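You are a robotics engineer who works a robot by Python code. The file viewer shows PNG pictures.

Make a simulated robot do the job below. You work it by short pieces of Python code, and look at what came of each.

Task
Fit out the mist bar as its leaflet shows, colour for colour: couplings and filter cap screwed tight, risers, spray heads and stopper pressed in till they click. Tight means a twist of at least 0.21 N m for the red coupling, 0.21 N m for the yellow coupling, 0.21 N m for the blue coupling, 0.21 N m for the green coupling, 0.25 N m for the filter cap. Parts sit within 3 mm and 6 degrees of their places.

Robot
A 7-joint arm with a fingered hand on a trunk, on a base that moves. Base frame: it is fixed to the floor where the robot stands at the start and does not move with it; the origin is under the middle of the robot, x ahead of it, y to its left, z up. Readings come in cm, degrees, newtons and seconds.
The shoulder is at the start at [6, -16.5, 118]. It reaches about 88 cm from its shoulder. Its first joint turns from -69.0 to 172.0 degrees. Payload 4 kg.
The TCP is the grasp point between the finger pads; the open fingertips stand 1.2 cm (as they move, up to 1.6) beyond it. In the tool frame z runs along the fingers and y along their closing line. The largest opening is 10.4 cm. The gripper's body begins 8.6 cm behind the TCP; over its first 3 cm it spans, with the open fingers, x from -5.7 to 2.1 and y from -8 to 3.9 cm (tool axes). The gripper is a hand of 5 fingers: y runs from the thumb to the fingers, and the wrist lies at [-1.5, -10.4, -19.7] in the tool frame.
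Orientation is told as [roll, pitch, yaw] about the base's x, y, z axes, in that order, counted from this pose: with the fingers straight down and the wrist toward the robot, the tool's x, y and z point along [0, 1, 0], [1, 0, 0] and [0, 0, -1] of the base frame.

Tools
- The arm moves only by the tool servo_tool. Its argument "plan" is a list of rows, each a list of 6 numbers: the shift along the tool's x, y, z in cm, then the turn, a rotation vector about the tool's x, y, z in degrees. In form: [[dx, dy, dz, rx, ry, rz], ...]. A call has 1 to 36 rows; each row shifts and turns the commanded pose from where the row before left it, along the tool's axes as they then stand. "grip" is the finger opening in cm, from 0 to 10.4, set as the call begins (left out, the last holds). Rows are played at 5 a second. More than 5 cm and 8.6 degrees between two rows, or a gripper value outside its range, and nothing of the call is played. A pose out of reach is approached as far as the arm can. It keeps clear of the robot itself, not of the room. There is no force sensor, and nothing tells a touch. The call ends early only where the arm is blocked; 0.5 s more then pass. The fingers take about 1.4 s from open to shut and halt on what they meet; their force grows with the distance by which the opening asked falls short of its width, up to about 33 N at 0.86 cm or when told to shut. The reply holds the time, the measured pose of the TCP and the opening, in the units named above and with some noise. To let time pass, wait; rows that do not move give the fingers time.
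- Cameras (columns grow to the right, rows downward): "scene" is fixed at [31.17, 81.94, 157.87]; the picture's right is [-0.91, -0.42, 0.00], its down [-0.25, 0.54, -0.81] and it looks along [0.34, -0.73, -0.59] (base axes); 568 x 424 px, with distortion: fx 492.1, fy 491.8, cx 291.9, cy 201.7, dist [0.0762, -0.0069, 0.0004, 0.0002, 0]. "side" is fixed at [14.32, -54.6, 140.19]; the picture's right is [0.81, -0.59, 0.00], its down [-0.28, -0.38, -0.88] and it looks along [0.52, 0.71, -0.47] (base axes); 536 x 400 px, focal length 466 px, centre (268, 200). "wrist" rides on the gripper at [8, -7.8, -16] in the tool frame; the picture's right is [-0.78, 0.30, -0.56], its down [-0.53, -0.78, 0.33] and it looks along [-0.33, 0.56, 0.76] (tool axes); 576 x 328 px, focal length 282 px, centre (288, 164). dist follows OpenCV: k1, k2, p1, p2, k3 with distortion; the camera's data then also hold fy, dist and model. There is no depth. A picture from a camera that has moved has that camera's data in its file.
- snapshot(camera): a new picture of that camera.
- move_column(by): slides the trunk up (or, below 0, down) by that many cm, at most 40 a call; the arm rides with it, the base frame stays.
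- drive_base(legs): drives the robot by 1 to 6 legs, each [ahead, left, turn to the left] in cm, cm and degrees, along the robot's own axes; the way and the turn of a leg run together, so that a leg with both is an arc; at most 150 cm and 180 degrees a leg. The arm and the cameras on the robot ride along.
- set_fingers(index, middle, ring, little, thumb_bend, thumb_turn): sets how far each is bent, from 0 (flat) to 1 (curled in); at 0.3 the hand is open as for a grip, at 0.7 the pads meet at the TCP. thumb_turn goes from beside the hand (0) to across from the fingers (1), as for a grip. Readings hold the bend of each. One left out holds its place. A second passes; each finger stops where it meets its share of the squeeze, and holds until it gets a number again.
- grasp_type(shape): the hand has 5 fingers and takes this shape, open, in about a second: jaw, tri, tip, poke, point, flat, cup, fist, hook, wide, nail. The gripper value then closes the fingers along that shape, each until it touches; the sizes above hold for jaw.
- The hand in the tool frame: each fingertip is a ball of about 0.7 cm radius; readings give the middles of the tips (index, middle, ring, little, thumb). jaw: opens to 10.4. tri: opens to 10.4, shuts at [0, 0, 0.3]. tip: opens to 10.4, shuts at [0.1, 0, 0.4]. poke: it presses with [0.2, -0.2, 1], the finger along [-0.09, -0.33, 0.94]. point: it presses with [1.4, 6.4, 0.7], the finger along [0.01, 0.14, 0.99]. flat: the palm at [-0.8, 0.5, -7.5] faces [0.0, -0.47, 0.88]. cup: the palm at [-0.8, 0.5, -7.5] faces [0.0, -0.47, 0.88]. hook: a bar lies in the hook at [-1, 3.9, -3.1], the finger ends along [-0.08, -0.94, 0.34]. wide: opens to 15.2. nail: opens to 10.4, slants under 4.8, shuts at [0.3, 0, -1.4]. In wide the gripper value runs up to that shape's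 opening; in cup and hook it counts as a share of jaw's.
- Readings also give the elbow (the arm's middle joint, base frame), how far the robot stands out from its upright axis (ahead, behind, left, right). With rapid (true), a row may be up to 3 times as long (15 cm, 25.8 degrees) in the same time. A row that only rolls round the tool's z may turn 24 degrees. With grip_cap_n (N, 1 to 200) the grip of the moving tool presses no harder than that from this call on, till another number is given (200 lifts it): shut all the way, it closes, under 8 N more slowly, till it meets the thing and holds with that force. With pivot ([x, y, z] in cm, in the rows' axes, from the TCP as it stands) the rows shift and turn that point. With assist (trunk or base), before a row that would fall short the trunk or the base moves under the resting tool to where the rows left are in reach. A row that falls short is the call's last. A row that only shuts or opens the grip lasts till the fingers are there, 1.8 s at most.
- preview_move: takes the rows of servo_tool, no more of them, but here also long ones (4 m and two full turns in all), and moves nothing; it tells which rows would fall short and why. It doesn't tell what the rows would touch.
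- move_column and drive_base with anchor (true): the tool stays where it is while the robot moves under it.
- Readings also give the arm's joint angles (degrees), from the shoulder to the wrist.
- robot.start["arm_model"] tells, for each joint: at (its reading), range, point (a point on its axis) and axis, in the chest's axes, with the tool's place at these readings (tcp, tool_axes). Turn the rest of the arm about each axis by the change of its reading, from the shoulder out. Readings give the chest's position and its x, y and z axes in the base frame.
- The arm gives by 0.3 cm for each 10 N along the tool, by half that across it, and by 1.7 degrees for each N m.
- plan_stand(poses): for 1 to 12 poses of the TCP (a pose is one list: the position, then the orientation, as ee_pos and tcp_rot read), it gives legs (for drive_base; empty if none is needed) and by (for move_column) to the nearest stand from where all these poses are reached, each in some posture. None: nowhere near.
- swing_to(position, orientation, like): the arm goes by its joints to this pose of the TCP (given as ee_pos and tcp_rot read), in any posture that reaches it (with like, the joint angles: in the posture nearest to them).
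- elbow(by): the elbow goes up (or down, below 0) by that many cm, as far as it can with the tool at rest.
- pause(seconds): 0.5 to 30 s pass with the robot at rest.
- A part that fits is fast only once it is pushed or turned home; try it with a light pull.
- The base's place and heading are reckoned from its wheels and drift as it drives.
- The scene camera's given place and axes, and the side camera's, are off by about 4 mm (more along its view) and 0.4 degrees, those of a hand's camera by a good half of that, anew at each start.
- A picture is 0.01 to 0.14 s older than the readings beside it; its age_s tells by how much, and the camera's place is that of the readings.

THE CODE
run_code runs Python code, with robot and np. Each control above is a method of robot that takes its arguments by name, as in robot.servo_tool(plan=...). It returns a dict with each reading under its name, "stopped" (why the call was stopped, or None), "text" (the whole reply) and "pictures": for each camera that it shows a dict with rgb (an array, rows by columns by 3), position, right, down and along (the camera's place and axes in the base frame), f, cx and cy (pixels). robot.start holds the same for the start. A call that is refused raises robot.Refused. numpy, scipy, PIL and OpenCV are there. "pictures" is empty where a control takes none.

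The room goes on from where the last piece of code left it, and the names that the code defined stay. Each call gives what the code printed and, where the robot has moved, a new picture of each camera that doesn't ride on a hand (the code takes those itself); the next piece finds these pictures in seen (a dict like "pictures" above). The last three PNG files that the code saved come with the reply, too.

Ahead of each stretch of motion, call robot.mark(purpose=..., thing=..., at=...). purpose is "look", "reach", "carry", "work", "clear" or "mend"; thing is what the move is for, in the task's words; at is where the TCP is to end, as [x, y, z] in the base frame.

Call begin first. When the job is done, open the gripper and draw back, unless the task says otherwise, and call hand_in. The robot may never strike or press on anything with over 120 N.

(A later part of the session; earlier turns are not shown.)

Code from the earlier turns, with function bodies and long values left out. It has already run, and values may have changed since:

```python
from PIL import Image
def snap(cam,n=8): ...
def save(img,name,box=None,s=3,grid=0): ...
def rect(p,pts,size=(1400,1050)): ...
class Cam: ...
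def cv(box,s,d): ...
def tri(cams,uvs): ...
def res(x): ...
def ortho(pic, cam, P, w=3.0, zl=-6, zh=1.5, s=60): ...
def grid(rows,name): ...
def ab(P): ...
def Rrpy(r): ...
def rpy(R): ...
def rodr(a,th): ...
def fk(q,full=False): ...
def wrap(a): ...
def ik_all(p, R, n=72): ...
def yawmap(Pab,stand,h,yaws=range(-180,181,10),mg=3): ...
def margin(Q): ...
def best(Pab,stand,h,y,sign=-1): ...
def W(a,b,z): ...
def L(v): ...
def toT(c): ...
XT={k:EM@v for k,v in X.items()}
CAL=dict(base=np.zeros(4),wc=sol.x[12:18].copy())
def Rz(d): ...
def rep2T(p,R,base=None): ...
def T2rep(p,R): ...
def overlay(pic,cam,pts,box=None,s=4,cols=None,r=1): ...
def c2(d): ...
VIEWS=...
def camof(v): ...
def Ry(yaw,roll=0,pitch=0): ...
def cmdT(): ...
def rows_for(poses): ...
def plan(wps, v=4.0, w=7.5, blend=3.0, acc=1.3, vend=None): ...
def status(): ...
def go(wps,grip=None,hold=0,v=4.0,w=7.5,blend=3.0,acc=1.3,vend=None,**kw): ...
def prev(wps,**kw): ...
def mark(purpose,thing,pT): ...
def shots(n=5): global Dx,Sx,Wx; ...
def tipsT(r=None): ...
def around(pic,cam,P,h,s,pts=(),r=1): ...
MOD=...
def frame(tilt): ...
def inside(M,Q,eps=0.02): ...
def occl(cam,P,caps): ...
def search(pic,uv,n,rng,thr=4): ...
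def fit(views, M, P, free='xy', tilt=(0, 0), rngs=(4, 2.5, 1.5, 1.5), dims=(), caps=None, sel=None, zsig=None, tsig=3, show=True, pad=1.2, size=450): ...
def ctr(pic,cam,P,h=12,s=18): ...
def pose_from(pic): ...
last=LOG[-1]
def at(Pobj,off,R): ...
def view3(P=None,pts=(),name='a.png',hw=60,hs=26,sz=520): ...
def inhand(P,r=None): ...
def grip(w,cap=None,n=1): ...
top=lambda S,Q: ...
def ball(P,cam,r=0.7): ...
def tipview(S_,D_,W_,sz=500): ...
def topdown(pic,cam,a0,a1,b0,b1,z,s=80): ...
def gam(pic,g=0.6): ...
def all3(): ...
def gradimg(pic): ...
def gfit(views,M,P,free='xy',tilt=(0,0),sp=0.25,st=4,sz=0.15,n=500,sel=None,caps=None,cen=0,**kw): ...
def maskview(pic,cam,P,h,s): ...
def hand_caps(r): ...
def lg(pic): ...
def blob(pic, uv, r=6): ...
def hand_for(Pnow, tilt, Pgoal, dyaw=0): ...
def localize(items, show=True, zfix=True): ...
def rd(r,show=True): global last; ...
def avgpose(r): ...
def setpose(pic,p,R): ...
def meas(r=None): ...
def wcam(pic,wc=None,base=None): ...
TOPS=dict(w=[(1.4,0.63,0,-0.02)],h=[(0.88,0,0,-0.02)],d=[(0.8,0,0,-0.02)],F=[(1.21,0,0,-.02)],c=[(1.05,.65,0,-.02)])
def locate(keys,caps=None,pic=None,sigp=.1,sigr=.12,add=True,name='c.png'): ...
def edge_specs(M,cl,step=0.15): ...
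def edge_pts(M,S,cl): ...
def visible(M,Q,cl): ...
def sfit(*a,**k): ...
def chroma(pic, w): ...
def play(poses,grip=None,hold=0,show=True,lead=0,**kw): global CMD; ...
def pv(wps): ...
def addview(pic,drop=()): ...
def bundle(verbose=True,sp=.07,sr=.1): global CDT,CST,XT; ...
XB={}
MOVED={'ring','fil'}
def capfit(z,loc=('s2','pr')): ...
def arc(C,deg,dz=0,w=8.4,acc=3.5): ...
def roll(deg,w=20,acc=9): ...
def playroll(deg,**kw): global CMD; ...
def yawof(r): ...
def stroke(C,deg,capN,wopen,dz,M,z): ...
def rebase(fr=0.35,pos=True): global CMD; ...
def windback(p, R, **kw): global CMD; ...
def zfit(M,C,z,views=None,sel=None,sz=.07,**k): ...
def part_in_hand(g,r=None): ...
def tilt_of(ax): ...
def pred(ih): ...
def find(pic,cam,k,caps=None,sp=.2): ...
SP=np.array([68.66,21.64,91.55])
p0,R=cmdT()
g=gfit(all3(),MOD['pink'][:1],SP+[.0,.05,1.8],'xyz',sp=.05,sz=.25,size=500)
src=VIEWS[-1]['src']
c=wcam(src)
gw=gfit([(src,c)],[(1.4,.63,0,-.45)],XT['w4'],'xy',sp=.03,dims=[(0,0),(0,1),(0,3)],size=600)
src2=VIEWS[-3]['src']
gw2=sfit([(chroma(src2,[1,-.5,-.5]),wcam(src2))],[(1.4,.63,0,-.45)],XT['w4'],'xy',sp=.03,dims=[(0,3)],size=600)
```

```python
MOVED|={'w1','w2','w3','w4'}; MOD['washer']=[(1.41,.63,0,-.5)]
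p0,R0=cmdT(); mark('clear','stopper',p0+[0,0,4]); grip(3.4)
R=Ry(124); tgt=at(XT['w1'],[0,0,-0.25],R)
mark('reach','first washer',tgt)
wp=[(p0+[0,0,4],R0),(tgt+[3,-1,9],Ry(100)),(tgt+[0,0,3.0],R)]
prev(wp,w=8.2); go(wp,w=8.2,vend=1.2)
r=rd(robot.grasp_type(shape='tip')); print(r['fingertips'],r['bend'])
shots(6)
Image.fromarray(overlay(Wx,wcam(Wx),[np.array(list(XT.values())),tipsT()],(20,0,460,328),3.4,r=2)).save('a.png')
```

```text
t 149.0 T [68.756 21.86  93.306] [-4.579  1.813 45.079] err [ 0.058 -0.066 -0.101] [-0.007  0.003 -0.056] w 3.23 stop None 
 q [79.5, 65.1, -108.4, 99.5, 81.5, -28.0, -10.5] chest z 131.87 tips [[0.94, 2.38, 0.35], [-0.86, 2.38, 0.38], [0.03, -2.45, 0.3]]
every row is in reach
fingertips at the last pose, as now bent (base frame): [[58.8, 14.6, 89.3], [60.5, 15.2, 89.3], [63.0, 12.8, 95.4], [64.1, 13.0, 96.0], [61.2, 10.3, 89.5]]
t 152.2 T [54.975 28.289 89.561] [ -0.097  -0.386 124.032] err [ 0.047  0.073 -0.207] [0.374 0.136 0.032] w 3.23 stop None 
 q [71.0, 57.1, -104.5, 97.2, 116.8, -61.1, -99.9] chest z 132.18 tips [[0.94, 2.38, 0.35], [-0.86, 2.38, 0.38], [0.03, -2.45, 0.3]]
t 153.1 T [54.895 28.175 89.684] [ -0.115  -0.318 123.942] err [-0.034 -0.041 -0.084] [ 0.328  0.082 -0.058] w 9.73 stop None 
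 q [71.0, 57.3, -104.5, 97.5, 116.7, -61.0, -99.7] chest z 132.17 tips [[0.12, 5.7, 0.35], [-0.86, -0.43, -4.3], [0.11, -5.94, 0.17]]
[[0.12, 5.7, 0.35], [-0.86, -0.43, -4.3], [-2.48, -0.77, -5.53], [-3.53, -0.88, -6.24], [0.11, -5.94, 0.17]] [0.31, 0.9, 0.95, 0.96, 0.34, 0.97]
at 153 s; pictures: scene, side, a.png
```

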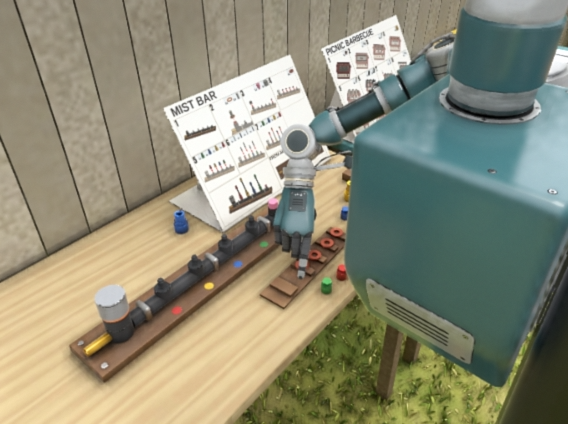

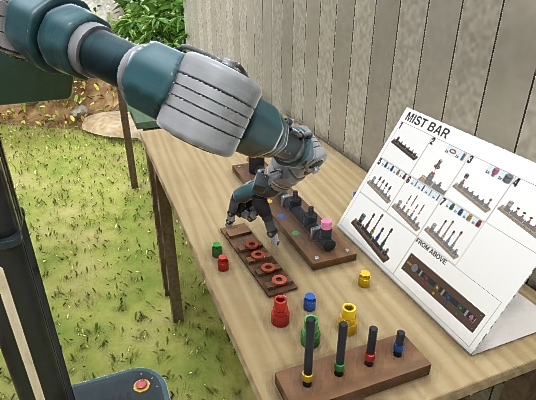

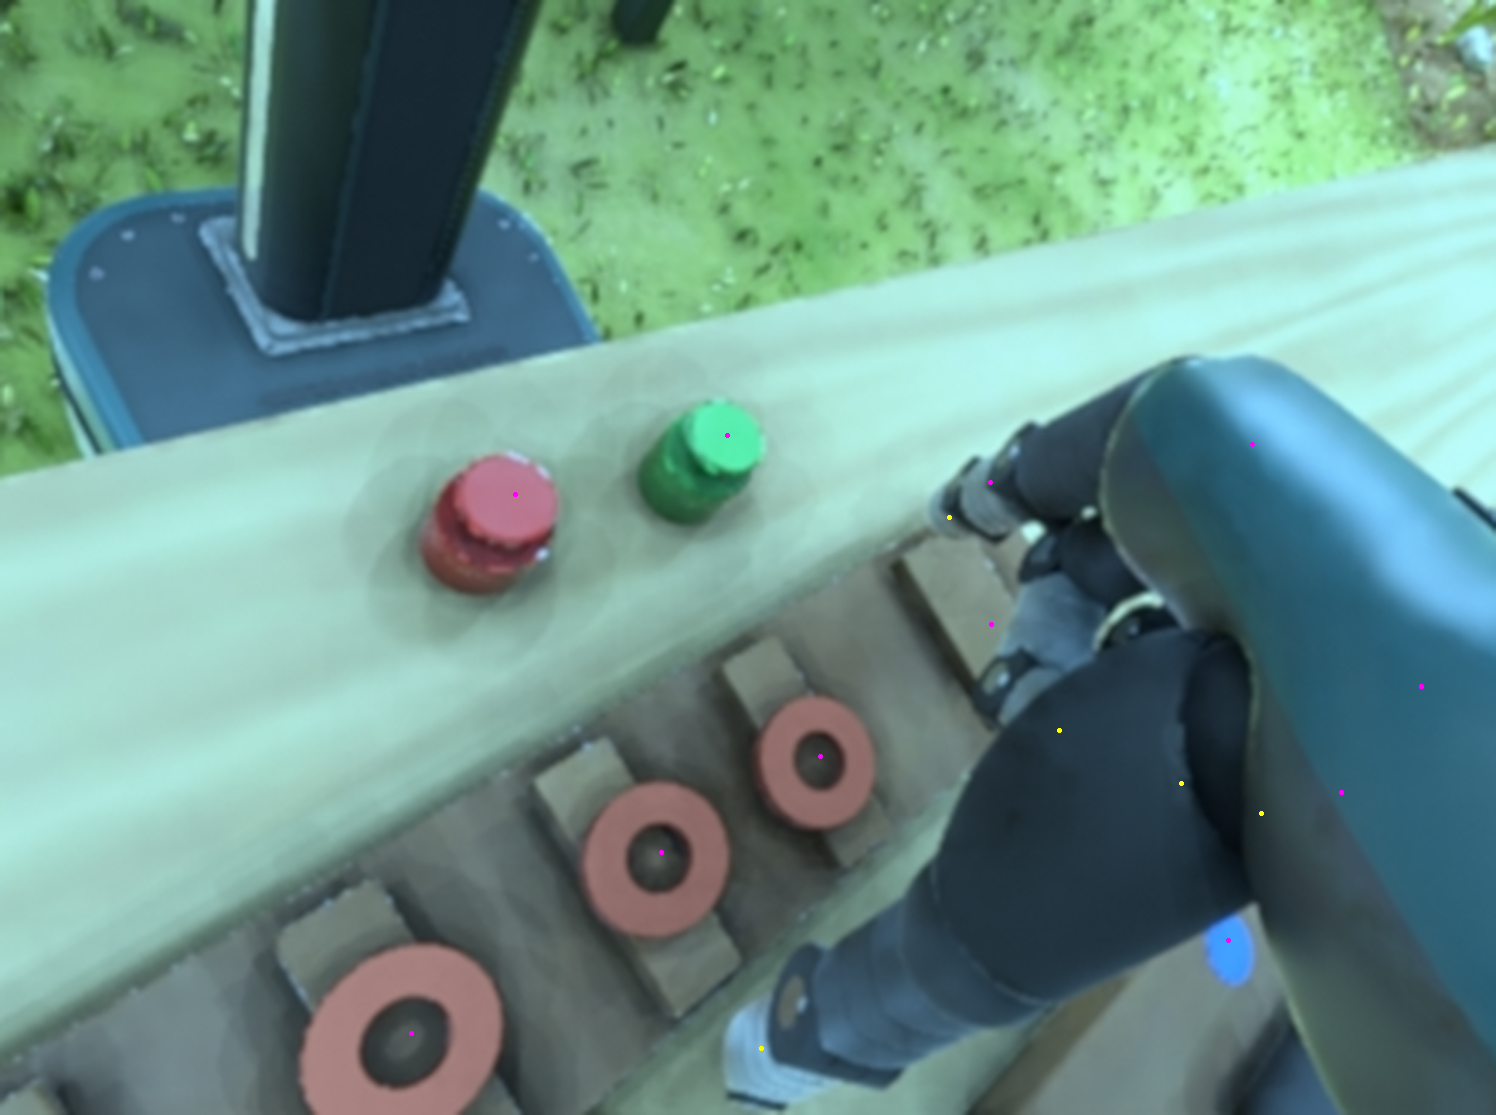

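```python
locate(['w1','w2','w3','hg','hr']); addview(Wx); bundle(False)
for k in ['w1','w2','w3','w4']: XT[k]=XB[k].copy(); print(k,XT[k])
print(CAL); status(); rebase()
R=Ry(124); p0=cmdT()[0]; tgt=at(XT['w1'],[0.05,-0.03,-0.25],R)
ps=[(p0+(tgt+[0,0,2.0]-p0)*f,R) for f in (.15,.35,.55,.75,1)]+[(tgt+[0,0,z],R) for z in (1.5,.9,.4,.1,0)]
play(ps,grip=3.0)
shots(5); locate(['w2','w3','hg','hr'],name=None)
g=gfit([(Wx,wcam(Wx))],TOPS['w'],XT['w1'],'xy',sp=.1,size=400); print(inhand(g['P'])); view3(pts=[tipsT()[[0,4]]])
```

```text
located [54.855 28.283 89.635] [ -0.093  -0.319 123.825] shift [-0.04   0.108 -0.049 -0.011  0.02  -0.117] res {'w1': 0.33, 'w2': 0.3, 'w3': 0.09, 'hg': 0.9, 'hr': 1.4}
  minus cmd [-0.074  0.067 -0.133] [ 0.317  0.101 -0.175]
w1 [54.949 28.191 87.009]
w2 [54.84  24.137 87.012]
w3 [55.093 19.302 87.013]
w4 [55.603 14.997 87.01 ]
{'base': array([-0.143,  0.434, -0.016, -0.251]), 'wc': array([ 0.102,  0.054,  0.281, -0.192,  0.11 , -0.215]), 'S': array([ 0.092, -0.071,  0.076,  0.122,  0.163,  0.044]), 'D': array([ 0.141, -0.03 , -0.213,  0.095,  0.08 , -0.059])}
t 153.1 T [54.839 28.223 89.645] [ -0.11   -0.32  123.848] err [-0.052  0.013 -0.124] [ 0.327  0.087 -0.108] w 9.73 stop None 
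 q [71.0, 57.3, -104.5, 97.5, 116.7, -61.0, -99.7] chest z 132.17 tips [[0.12, 5.7, 0.35], [-0.86, -0.43, -4.3], [0.11, -5.94, 0.17]]
t 155.4 T [55.111 28.192 86.765] [ -0.094   0.14  123.803] err [ 0.137 -0.051  0.005] [-0.064 -0.156 -0.197] w 3.1 stop None 
 q [67.8, 55.0, -104.3, 93.8, 116.0, -59.2, -101.8] chest z 132.17 tips [[0.0, 2.2, 0.41], [-0.93, -0.36, -4.69], [0.01, -2.22, 0.3]]
located [55.066 28.28  86.785] [ -0.104   0.124 123.815] shift [-0.045  0.088  0.02   0.019  0.     0.012] res {'w2': 0.08, 'w3': 0.12, 'hg': 0.37, 'hr': 0.53}
  minus cmd [0.092 0.037 0.025] [-0.045 -0.156 -0.185]
fit [54.964 28.172 87.009] tilt [0. 0.] dims [] n [105] mad 0.13
[ 0.144 -0.034 -0.225]
at 155 s; pictures: scene, side, c.png, a.png
```

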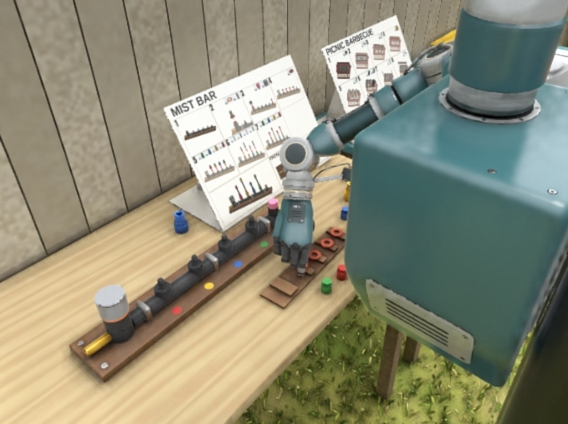

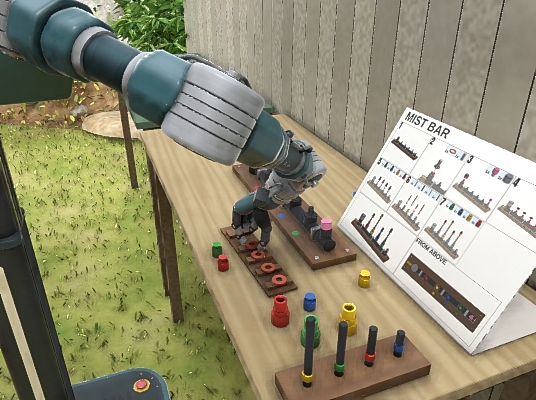

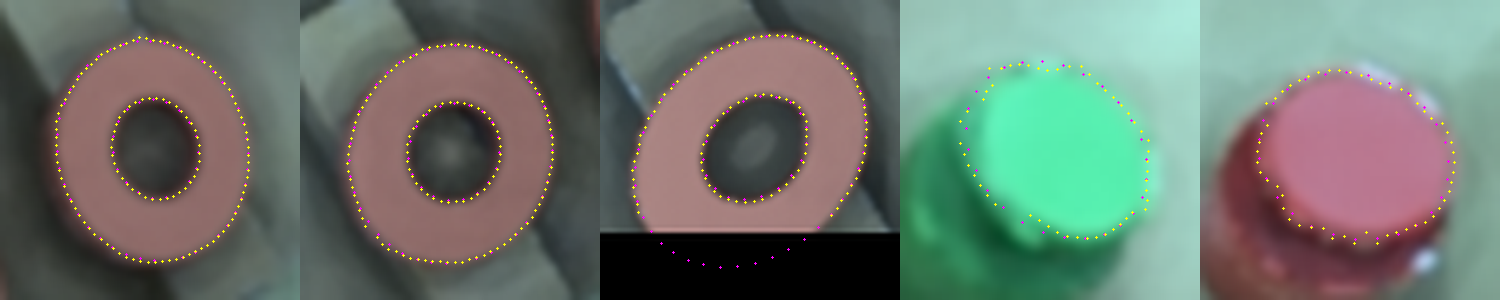

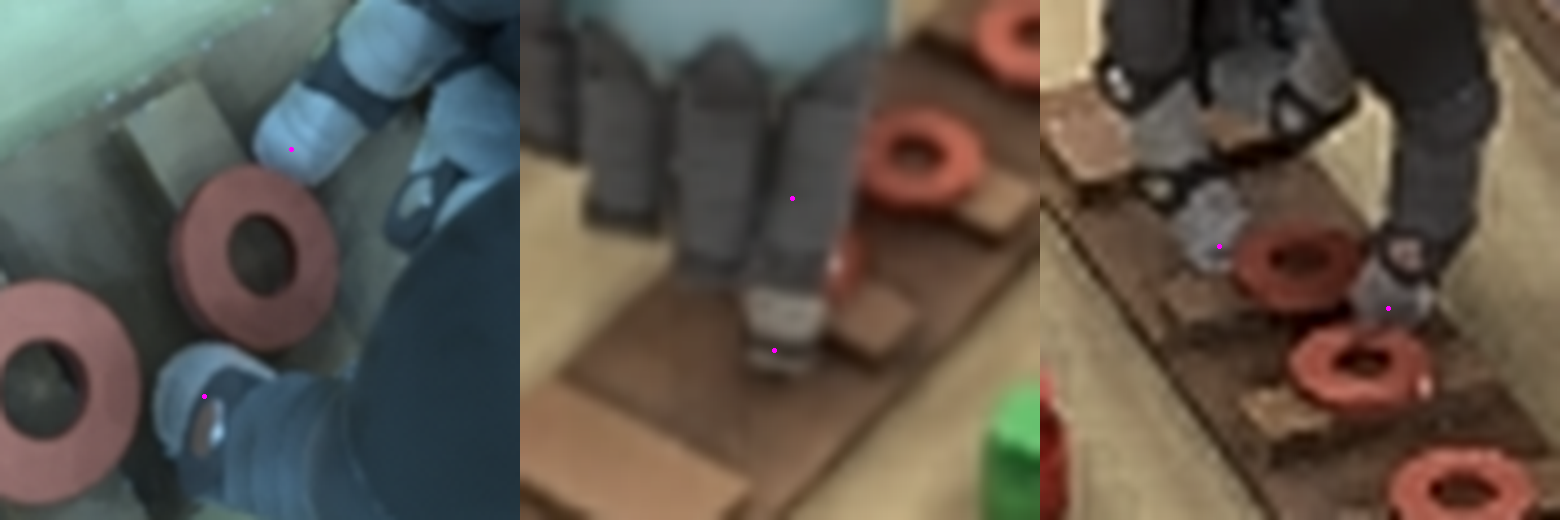

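```python
p0,R=cmdT(); play([(p0+R@[0.16,0,0.04],R)])
grip(1.5,6)
shots(5)
g=sfit(all3(),MOD['washer'],XT['w1'],'xyzt',sp=.1,st=2,sz=.05,zsig=.05,size=500); print(inhand(g['P']))
g1=gfit(all3()[:1],TOPS['w'],XT['w1'],'xyt',sp=.1,st=2,size=500); print(inhand(g1['P'])); grid([g['ims'],g1['ims']],'b.png')
```

```text
t 155.9 T [54.94  28.276 86.752] [ -0.185   0.254 123.834] err [0.099 0.122 0.032] [-0.108 -0.296 -0.166] w 3.11 stop None 
 q [67.7, 55.3, -104.3, 94.1, 115.8, -59.0, -101.8] chest z 132.18 tips [[0.0, 2.2, 0.41], [-0.93, -0.36, -4.69], [0.01, -2.22, 0.3]]
t 156.8 T [54.911 28.3   86.759] [ -0.107   0.156 123.834] err [0.07  0.146 0.04 ] [-0.07  -0.176 -0.165] w 2.39 stop None 
 q [67.7, 55.3, -104.3, 94.1, 115.9, -59.1, -101.8] chest z 132.17 tips [[0.01, 2.06, 0.43], [-0.95, -0.41, -4.91], [-0.01, -1.72, 0.33]]
fit [54.898 28.545 86.843] tilt [-2.382  0.685] dims [] n [83, 12, 29] mad 0.19
[-0.125  0.211 -0.085]
fit [54.869 28.407 87.009] tilt [-1.29  0.31] dims [] n [98] mad 0.10
[-0.025  0.112 -0.25 ]
at 157 s; pictures: scene, side, b.png
```

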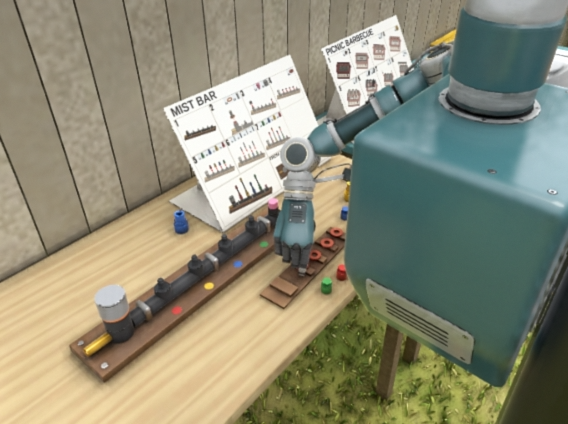

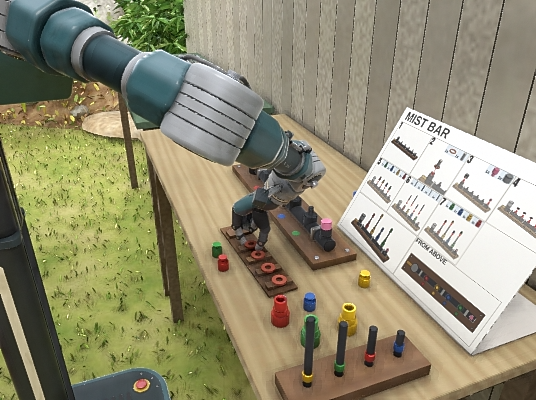

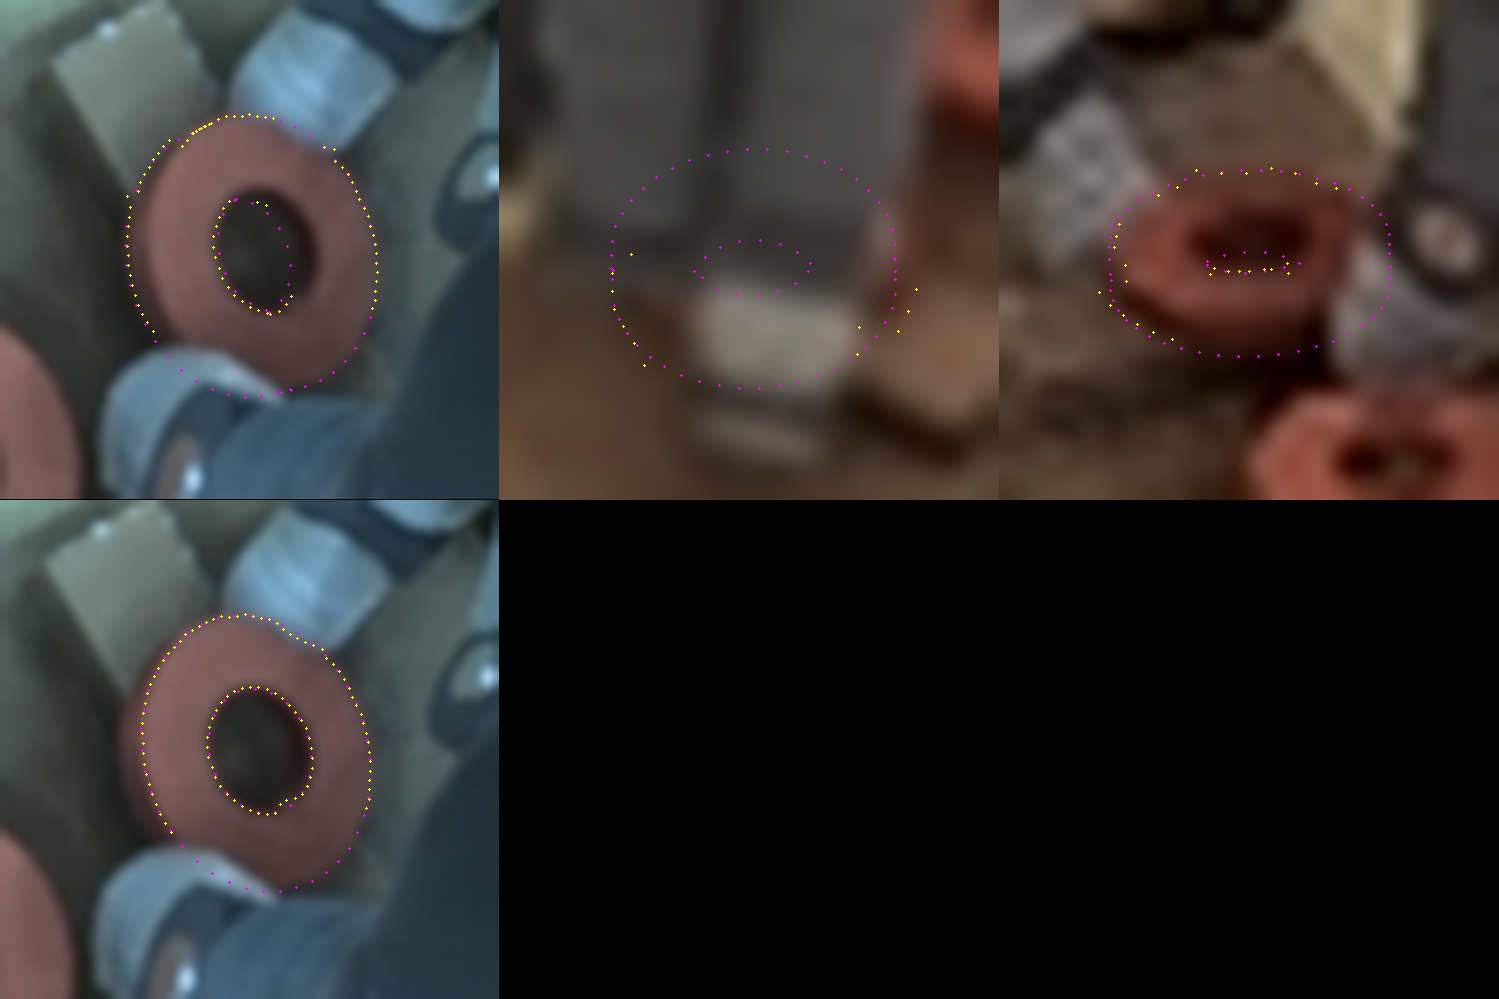

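```python
ih=part_in_hand(g1); p0,R=cmdT()
mark('carry','first washer',XT['pr']+[0,0,-1.6])
go([(p0+[0,0,4],R)],v=1.2,acc=.4,vend=1.2)
shots(5); P,tl=pred(ih)
g1=gfit(all3()[:1],TOPS['w'],P,'xyt',sp=.1,st=3,size=500); print(inhand(g1['P']))
g=gfit(all3(),MOD['washer'],P,'xyzt',sp=.1,st=3,sz=.1,size=500); print(inhand(g['P'])); grid([g['ims'],g1['ims']],'b.png')
```

```text
t 158.2 T [54.948 28.165 90.774] [ -0.22    0.277 123.813] err [0.107 0.011 0.054] [-0.107 -0.337 -0.187] w 2.38 stop None 
 q [73.1, 58.2, -104.9, 99.3, 116.6, -61.7, -98.3] chest z 131.81 tips [[0.01, 2.06, 0.43], [-0.89, -0.17, -5.93], [-0.01, -1.72, 0.33]]
fit [54.93  28.275 91.024] tilt [-1.554 -0.091] dims [] n [94] mad 0.17
[-0.046  0.1   -0.25 ]
fit [54.951 28.292 91.003] tilt [-2.541 -2.169] dims [] n [130, 15, 46] mad 0.32
[-0.073  0.102 -0.23 ]
at 158 s; pictures: scene, side, b.png
```

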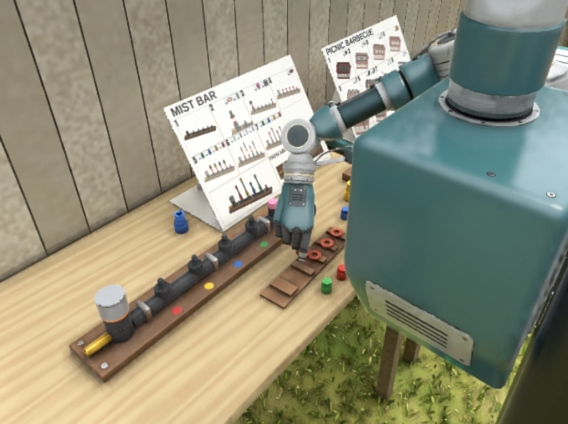

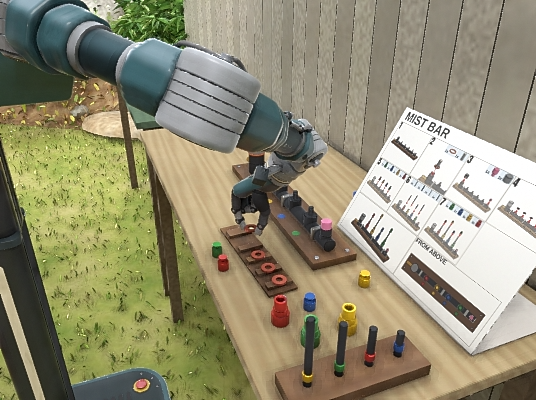

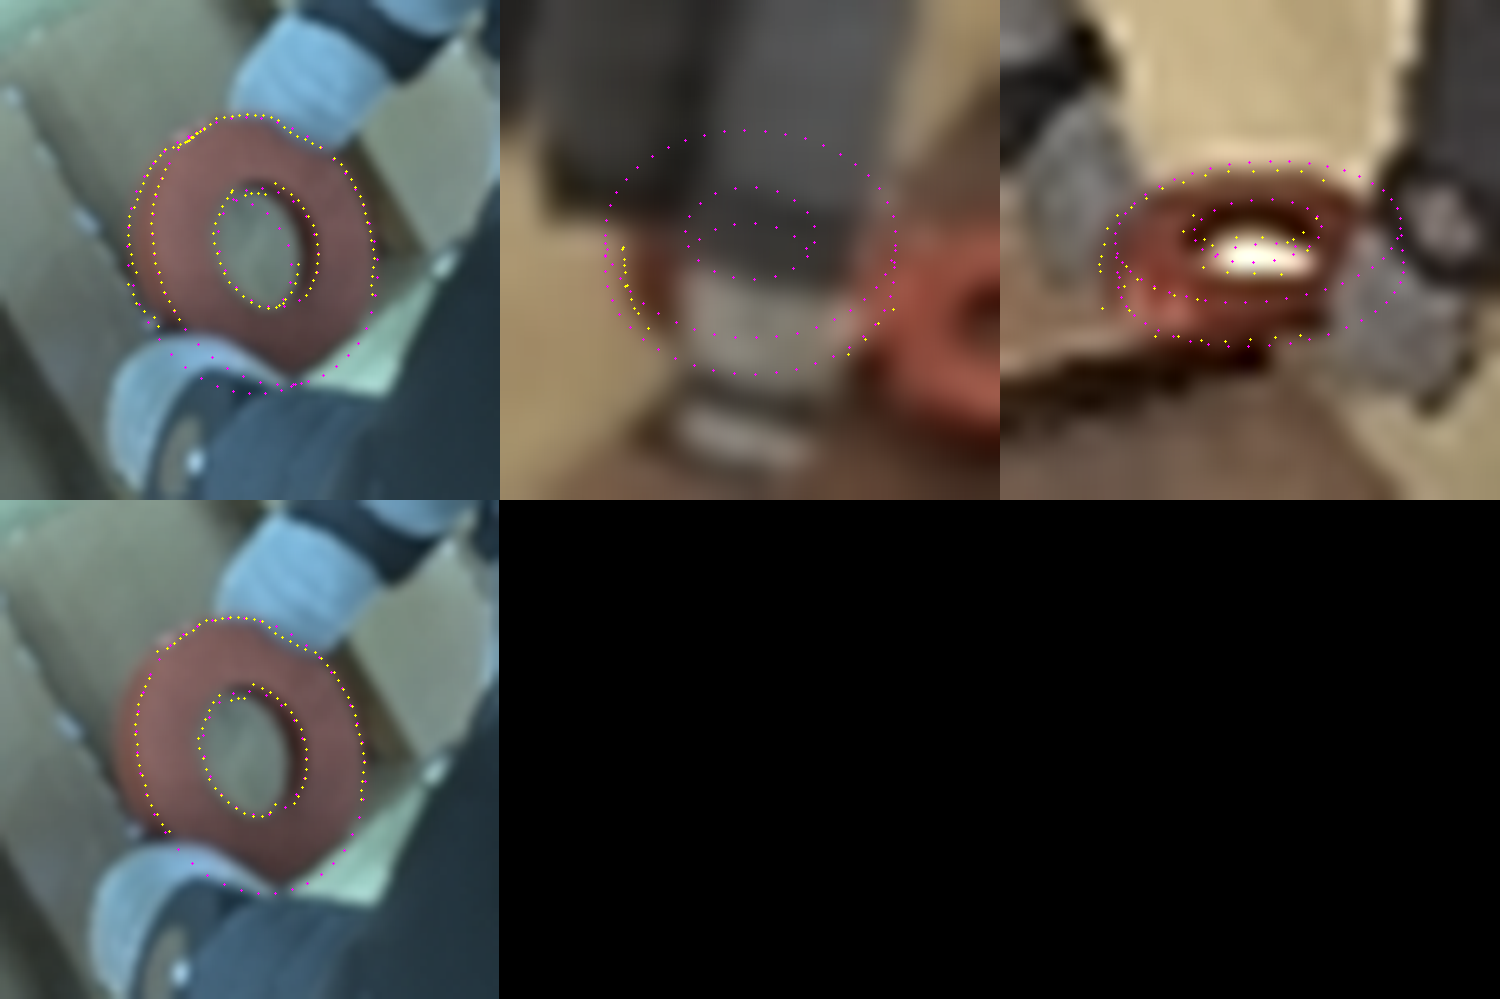

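```python
ih=part_in_hand(g1); p0,R0=cmdT(); R=Ry(115); PT_=XT['pr'].copy()
tgt=at(PT_+[0,0,0.95],ih[0],R)
go([(p0+[1,2,5],R0),(tgt+[-.7,-2,3],R),(tgt,R)],v=3.5,acc=1,vend=.6,blend=2.5)
shots(6)
Image.fromarray(overlay(Wx,wcam(Wx),[np.array(list(XT.values()))],(60,60,420,328),3.5,r=2)).save('a.png')
def wcaps(P): return [(P+1.0*np.array([np.cos(t),np.sin(t),-.25]),P+1.0*np.array([np.cos(t+.8),np.sin(t+.8),-.25]),.55) for t in np.arange(0,6.28,.785)]
MOD['port']=[(0.51,0,0,-1.93),(1.41,0,-1.93,-3.0)]
locate(['dr','dy','py','pr'],caps=wcaps(pred(ih)[0])); P,tl=pred(ih)
g1=gfit(all3()[:1],TOPS['w'],P,'xyt',sp=.1,st=3,size=500); print(inhand(g1['P']))
g=gfit(all3(),MOD['washer'],P,'xyzt',sp=.1,st=3,sz=.1,size=500); print(inhand(g['P'])); grid([g['ims'],g1['ims']],'b.png'); print(PT_)
```

```text
t 161.3 T [68.71  52.519 93.47 ] [ -0.025  -0.019 114.732] err [ 0.087 -0.001 -0.029] [ 0.028 -0.014 -0.268] w 2.38 stop None 
 q [75.2, 18.0, -98.5, 68.0, 119.4, -59.9, -78.5] chest z 131.84 tips [[0.01, 2.06, 0.43], [-0.89, -0.17, -5.93], [-0.01, -1.72, 0.33]]
located [68.626 52.556 93.457] [ -0.059  -0.008 114.725] shift [-0.084  0.037 -0.013  0.004 -0.036 -0.008] res {'dr': 0.15, 'dy': 0.62, 'py': 0.83, 'pr': 0.35}
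  minus cmd [ 0.003  0.036 -0.042] [ 0.032 -0.05  -0.275]
fit [68.591 52.677 93.708] tilt [-3.508 -1.878] dims [] n [96] mad 0.19
[-0.02   0.124 -0.25 ]
fit [68.603 52.722 93.672] tilt [-4.95 -2.09] dims [] n [132, 57, 38] mad 0.29
[-0.049  0.161 -0.215]
[68.623 52.63  92.8  ]
at 161 s; pictures: scene, side, a.png, c.png, b.png
```

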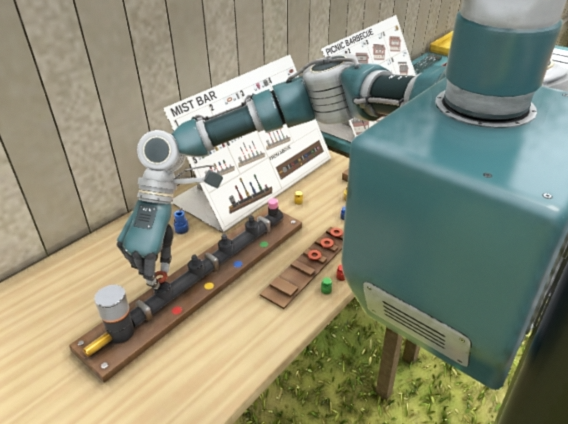

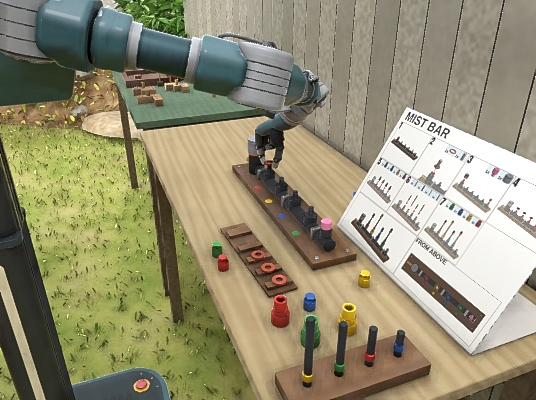

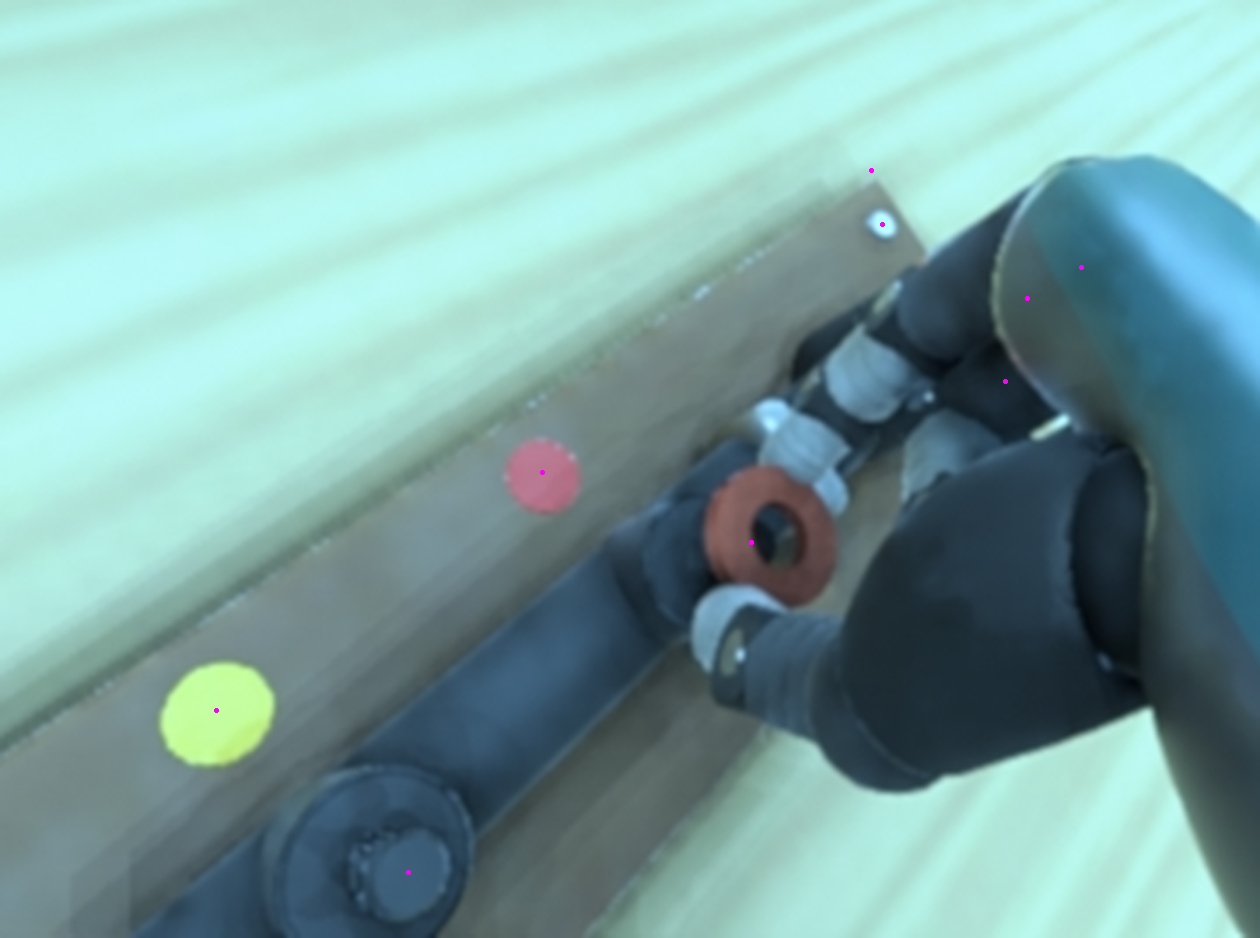

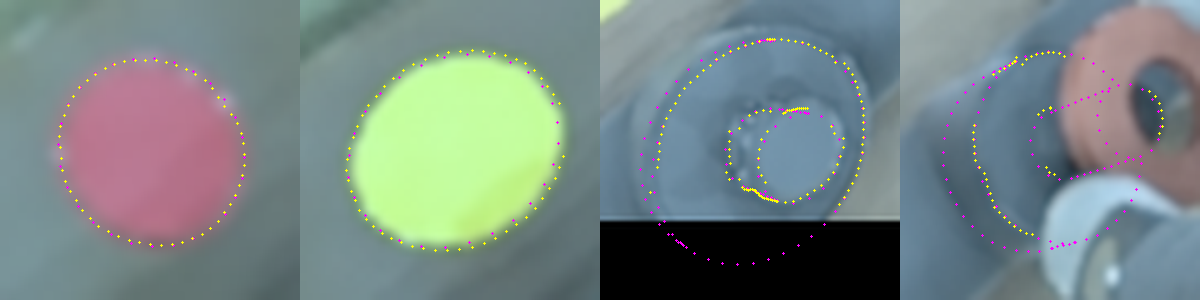

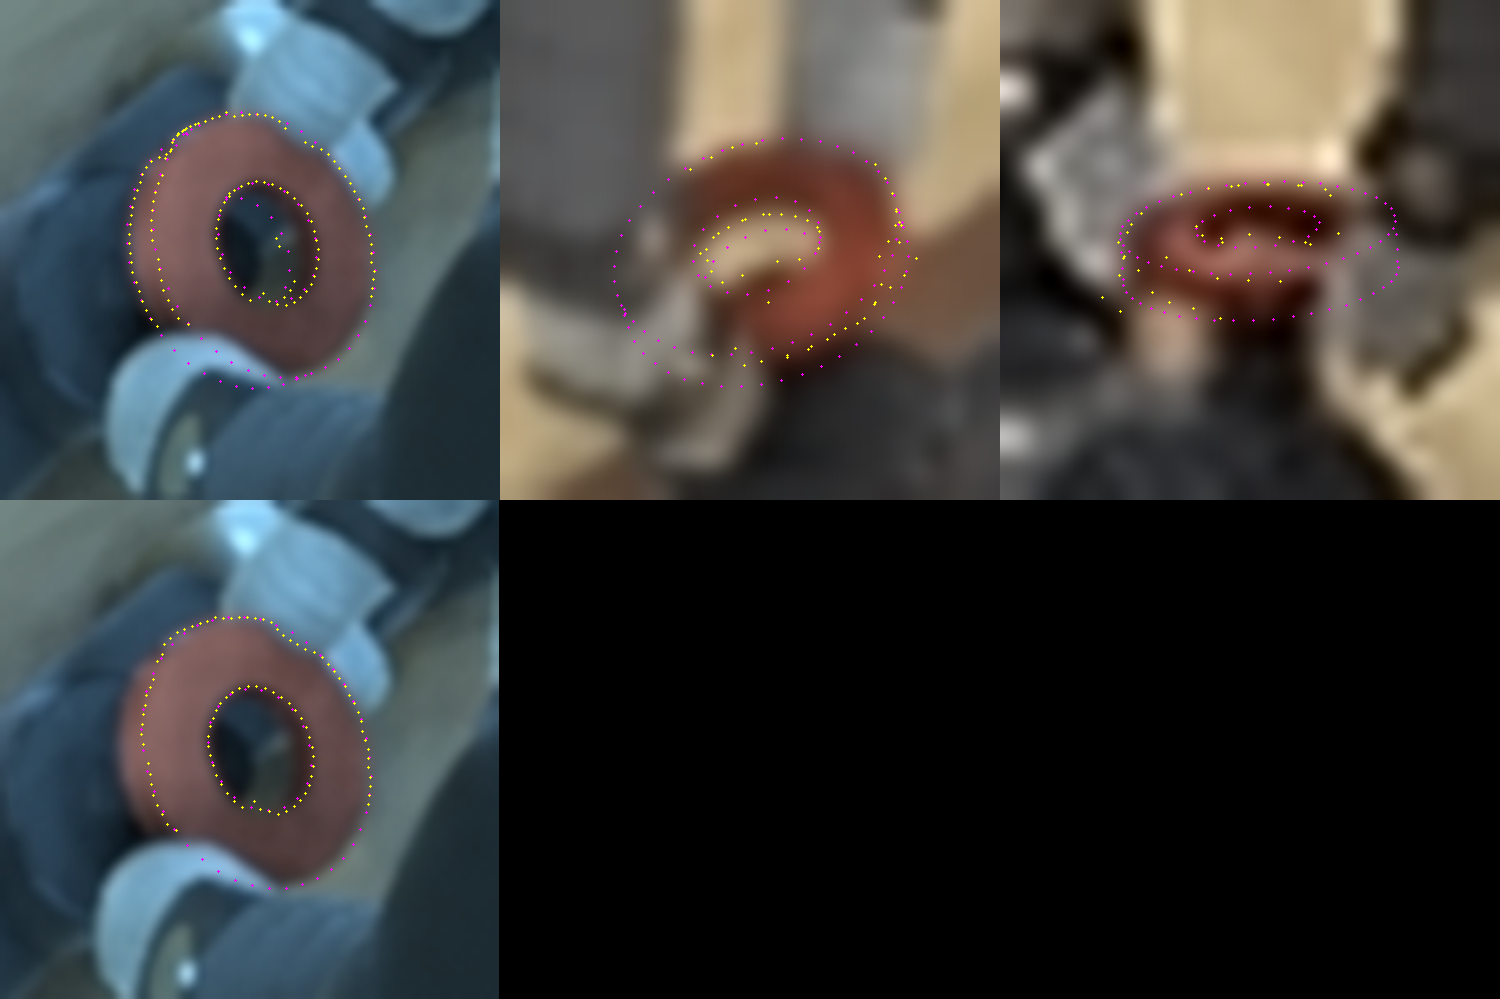

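```python
def thread_washer(Pn,tl,Pt):
    global ih
    rebase(); ih=part_in_hand(dict(P=Pn,tilt=tl))
    a=hand_for(Pn,tl,Pt+[0,0,0.65]); b=hand_for(Pn,tl,Pt+[0,0,-1.33])
    ps=[a]+[(a[0]+(b[0]-a[0])*f,a[1]) for f in (.1,.22,.38,.58,.78,.93,1)]
    play(ps); shots(5); P,tl=pred(ih)
    g=gfit(all3()[:1],TOPS['w'],P,'xyt',sp=.1,st=3,size=500,caps=hand_caps(last)+[(Pt,Pt-[0,0,1.2],.6)]); print('in hand',inhand(g['P']),'was',ih[0]); view3(hw=45,hs=18); return g
g=thread_washer((g['P']+g1['P'])/2,np.array([-3.5,-1.7]),PT_)
```

```text
t 163.2 T [68.652 52.466 91.482] [ -0.08  -3.9  114.75] err [ 0.008 -0.035  0.254] [ 0.044 -0.09   0.022] w 2.16 stop None 
 q [71.3, 17.6, -96.8, 63.4, 122.5, -60.3, -84.9] chest z 132.07 tips [[-0.03, 1.87, 0.45], [-0.89, -0.17, -5.93], [0.1, -1.78, 0.45]]
fit [68.572 52.365 91.724] tilt [8.968 0.272] dims [] n [55] mad 0.13
in hand [ 0.115 -0.041 -0.245] was [-0.034  0.143 -0.233]
at 163 s; pictures: scene, side, a.png
```

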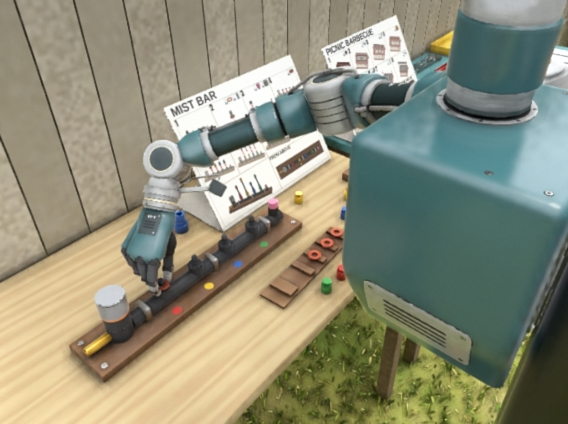

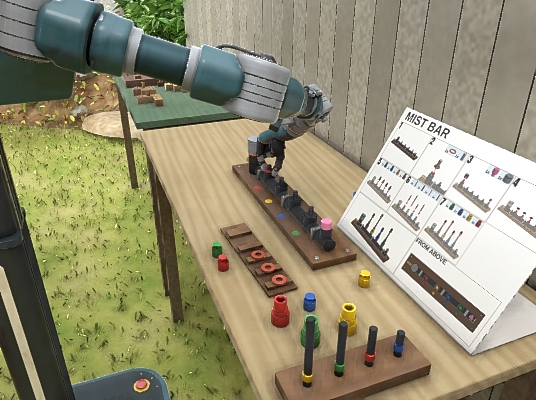

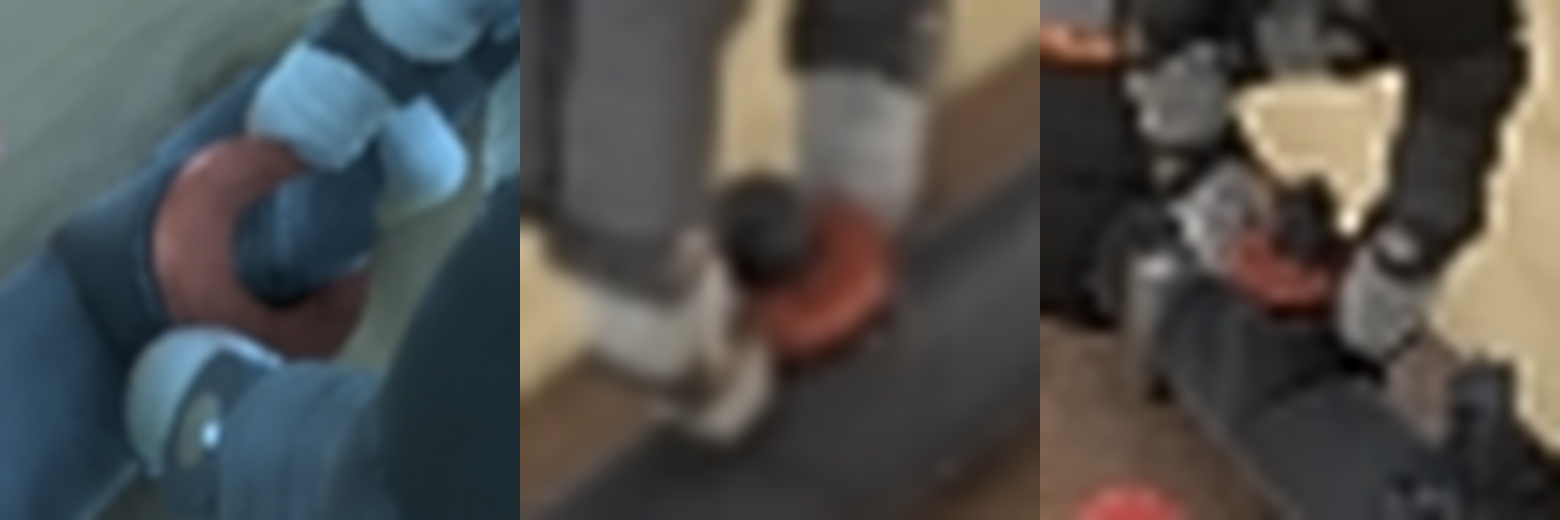

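```python
p0,R0=cmdT(); mark('clear','first washer',p0+[0,0,4]); grip(3.1)
shots(5); s_rel=(Sx,Dx,Wx)
g=gfit(all3(),MOD['washer'],PT_+[0,0,-1.35],'xyzt',sp=.08,st=2,sz=.12,size=500,caps=hand_caps(last)+[(PT_,PT_-[0,0,1.2],.6)]); grid([g['ims']],'b.png')
R=Ry(68); tgt=at(XT['w2'],[-0.03,0.0,-0.25],R)
mark('reach','second washer',tgt)
go([(p0+[0,0,4.5],R0),(tgt+[2,4,8],Ry(72)),(tgt+[0,0,2.0],R)],w=8.2,vend=.9)
shots(5)
Image.fromarray(overlay(Wx,wcam(Wx),[np.array(list(XT.values())),tipsT()],(20,0,460,328),3,r=2)).save('a.png')
```

```text
t 164.7 T [68.738 52.57  91.24 ] [  0.068  -3.964 114.737] err [0.094 0.069 0.012] [0.04  0.07  0.018] w 3.33 stop None 
 q [71.2, 17.4, -96.8, 63.2, 122.5, -60.3, -85.1] chest z 132.07 tips [[0.02, 2.21, 0.44], [-0.93, -0.3, -5.17], [0.0, -2.42, 0.39]]
fit [68.744 52.533 91.411] tilt [-2.207 -0.182] dims [] n [110, 31, 28] mad 0.26
t 167.8 T [54.996 24.083 88.761] [ 0.012 -0.076 68.27 ] err [ 0.183 -0.066 -0.002] [ 0.075 -0.017  0.27 ] w 3.18 stop None 
 q [70.9, 73.8, -111.5, 109.8, 104.0, -25.2, -53.1] chest z 131.96 tips [[0.02, 2.21, 0.44], [-0.97, -0.33, -4.7], [0.06, -2.33, 0.37]]
at 168 s; pictures: scene, side, b.png, a.png
```

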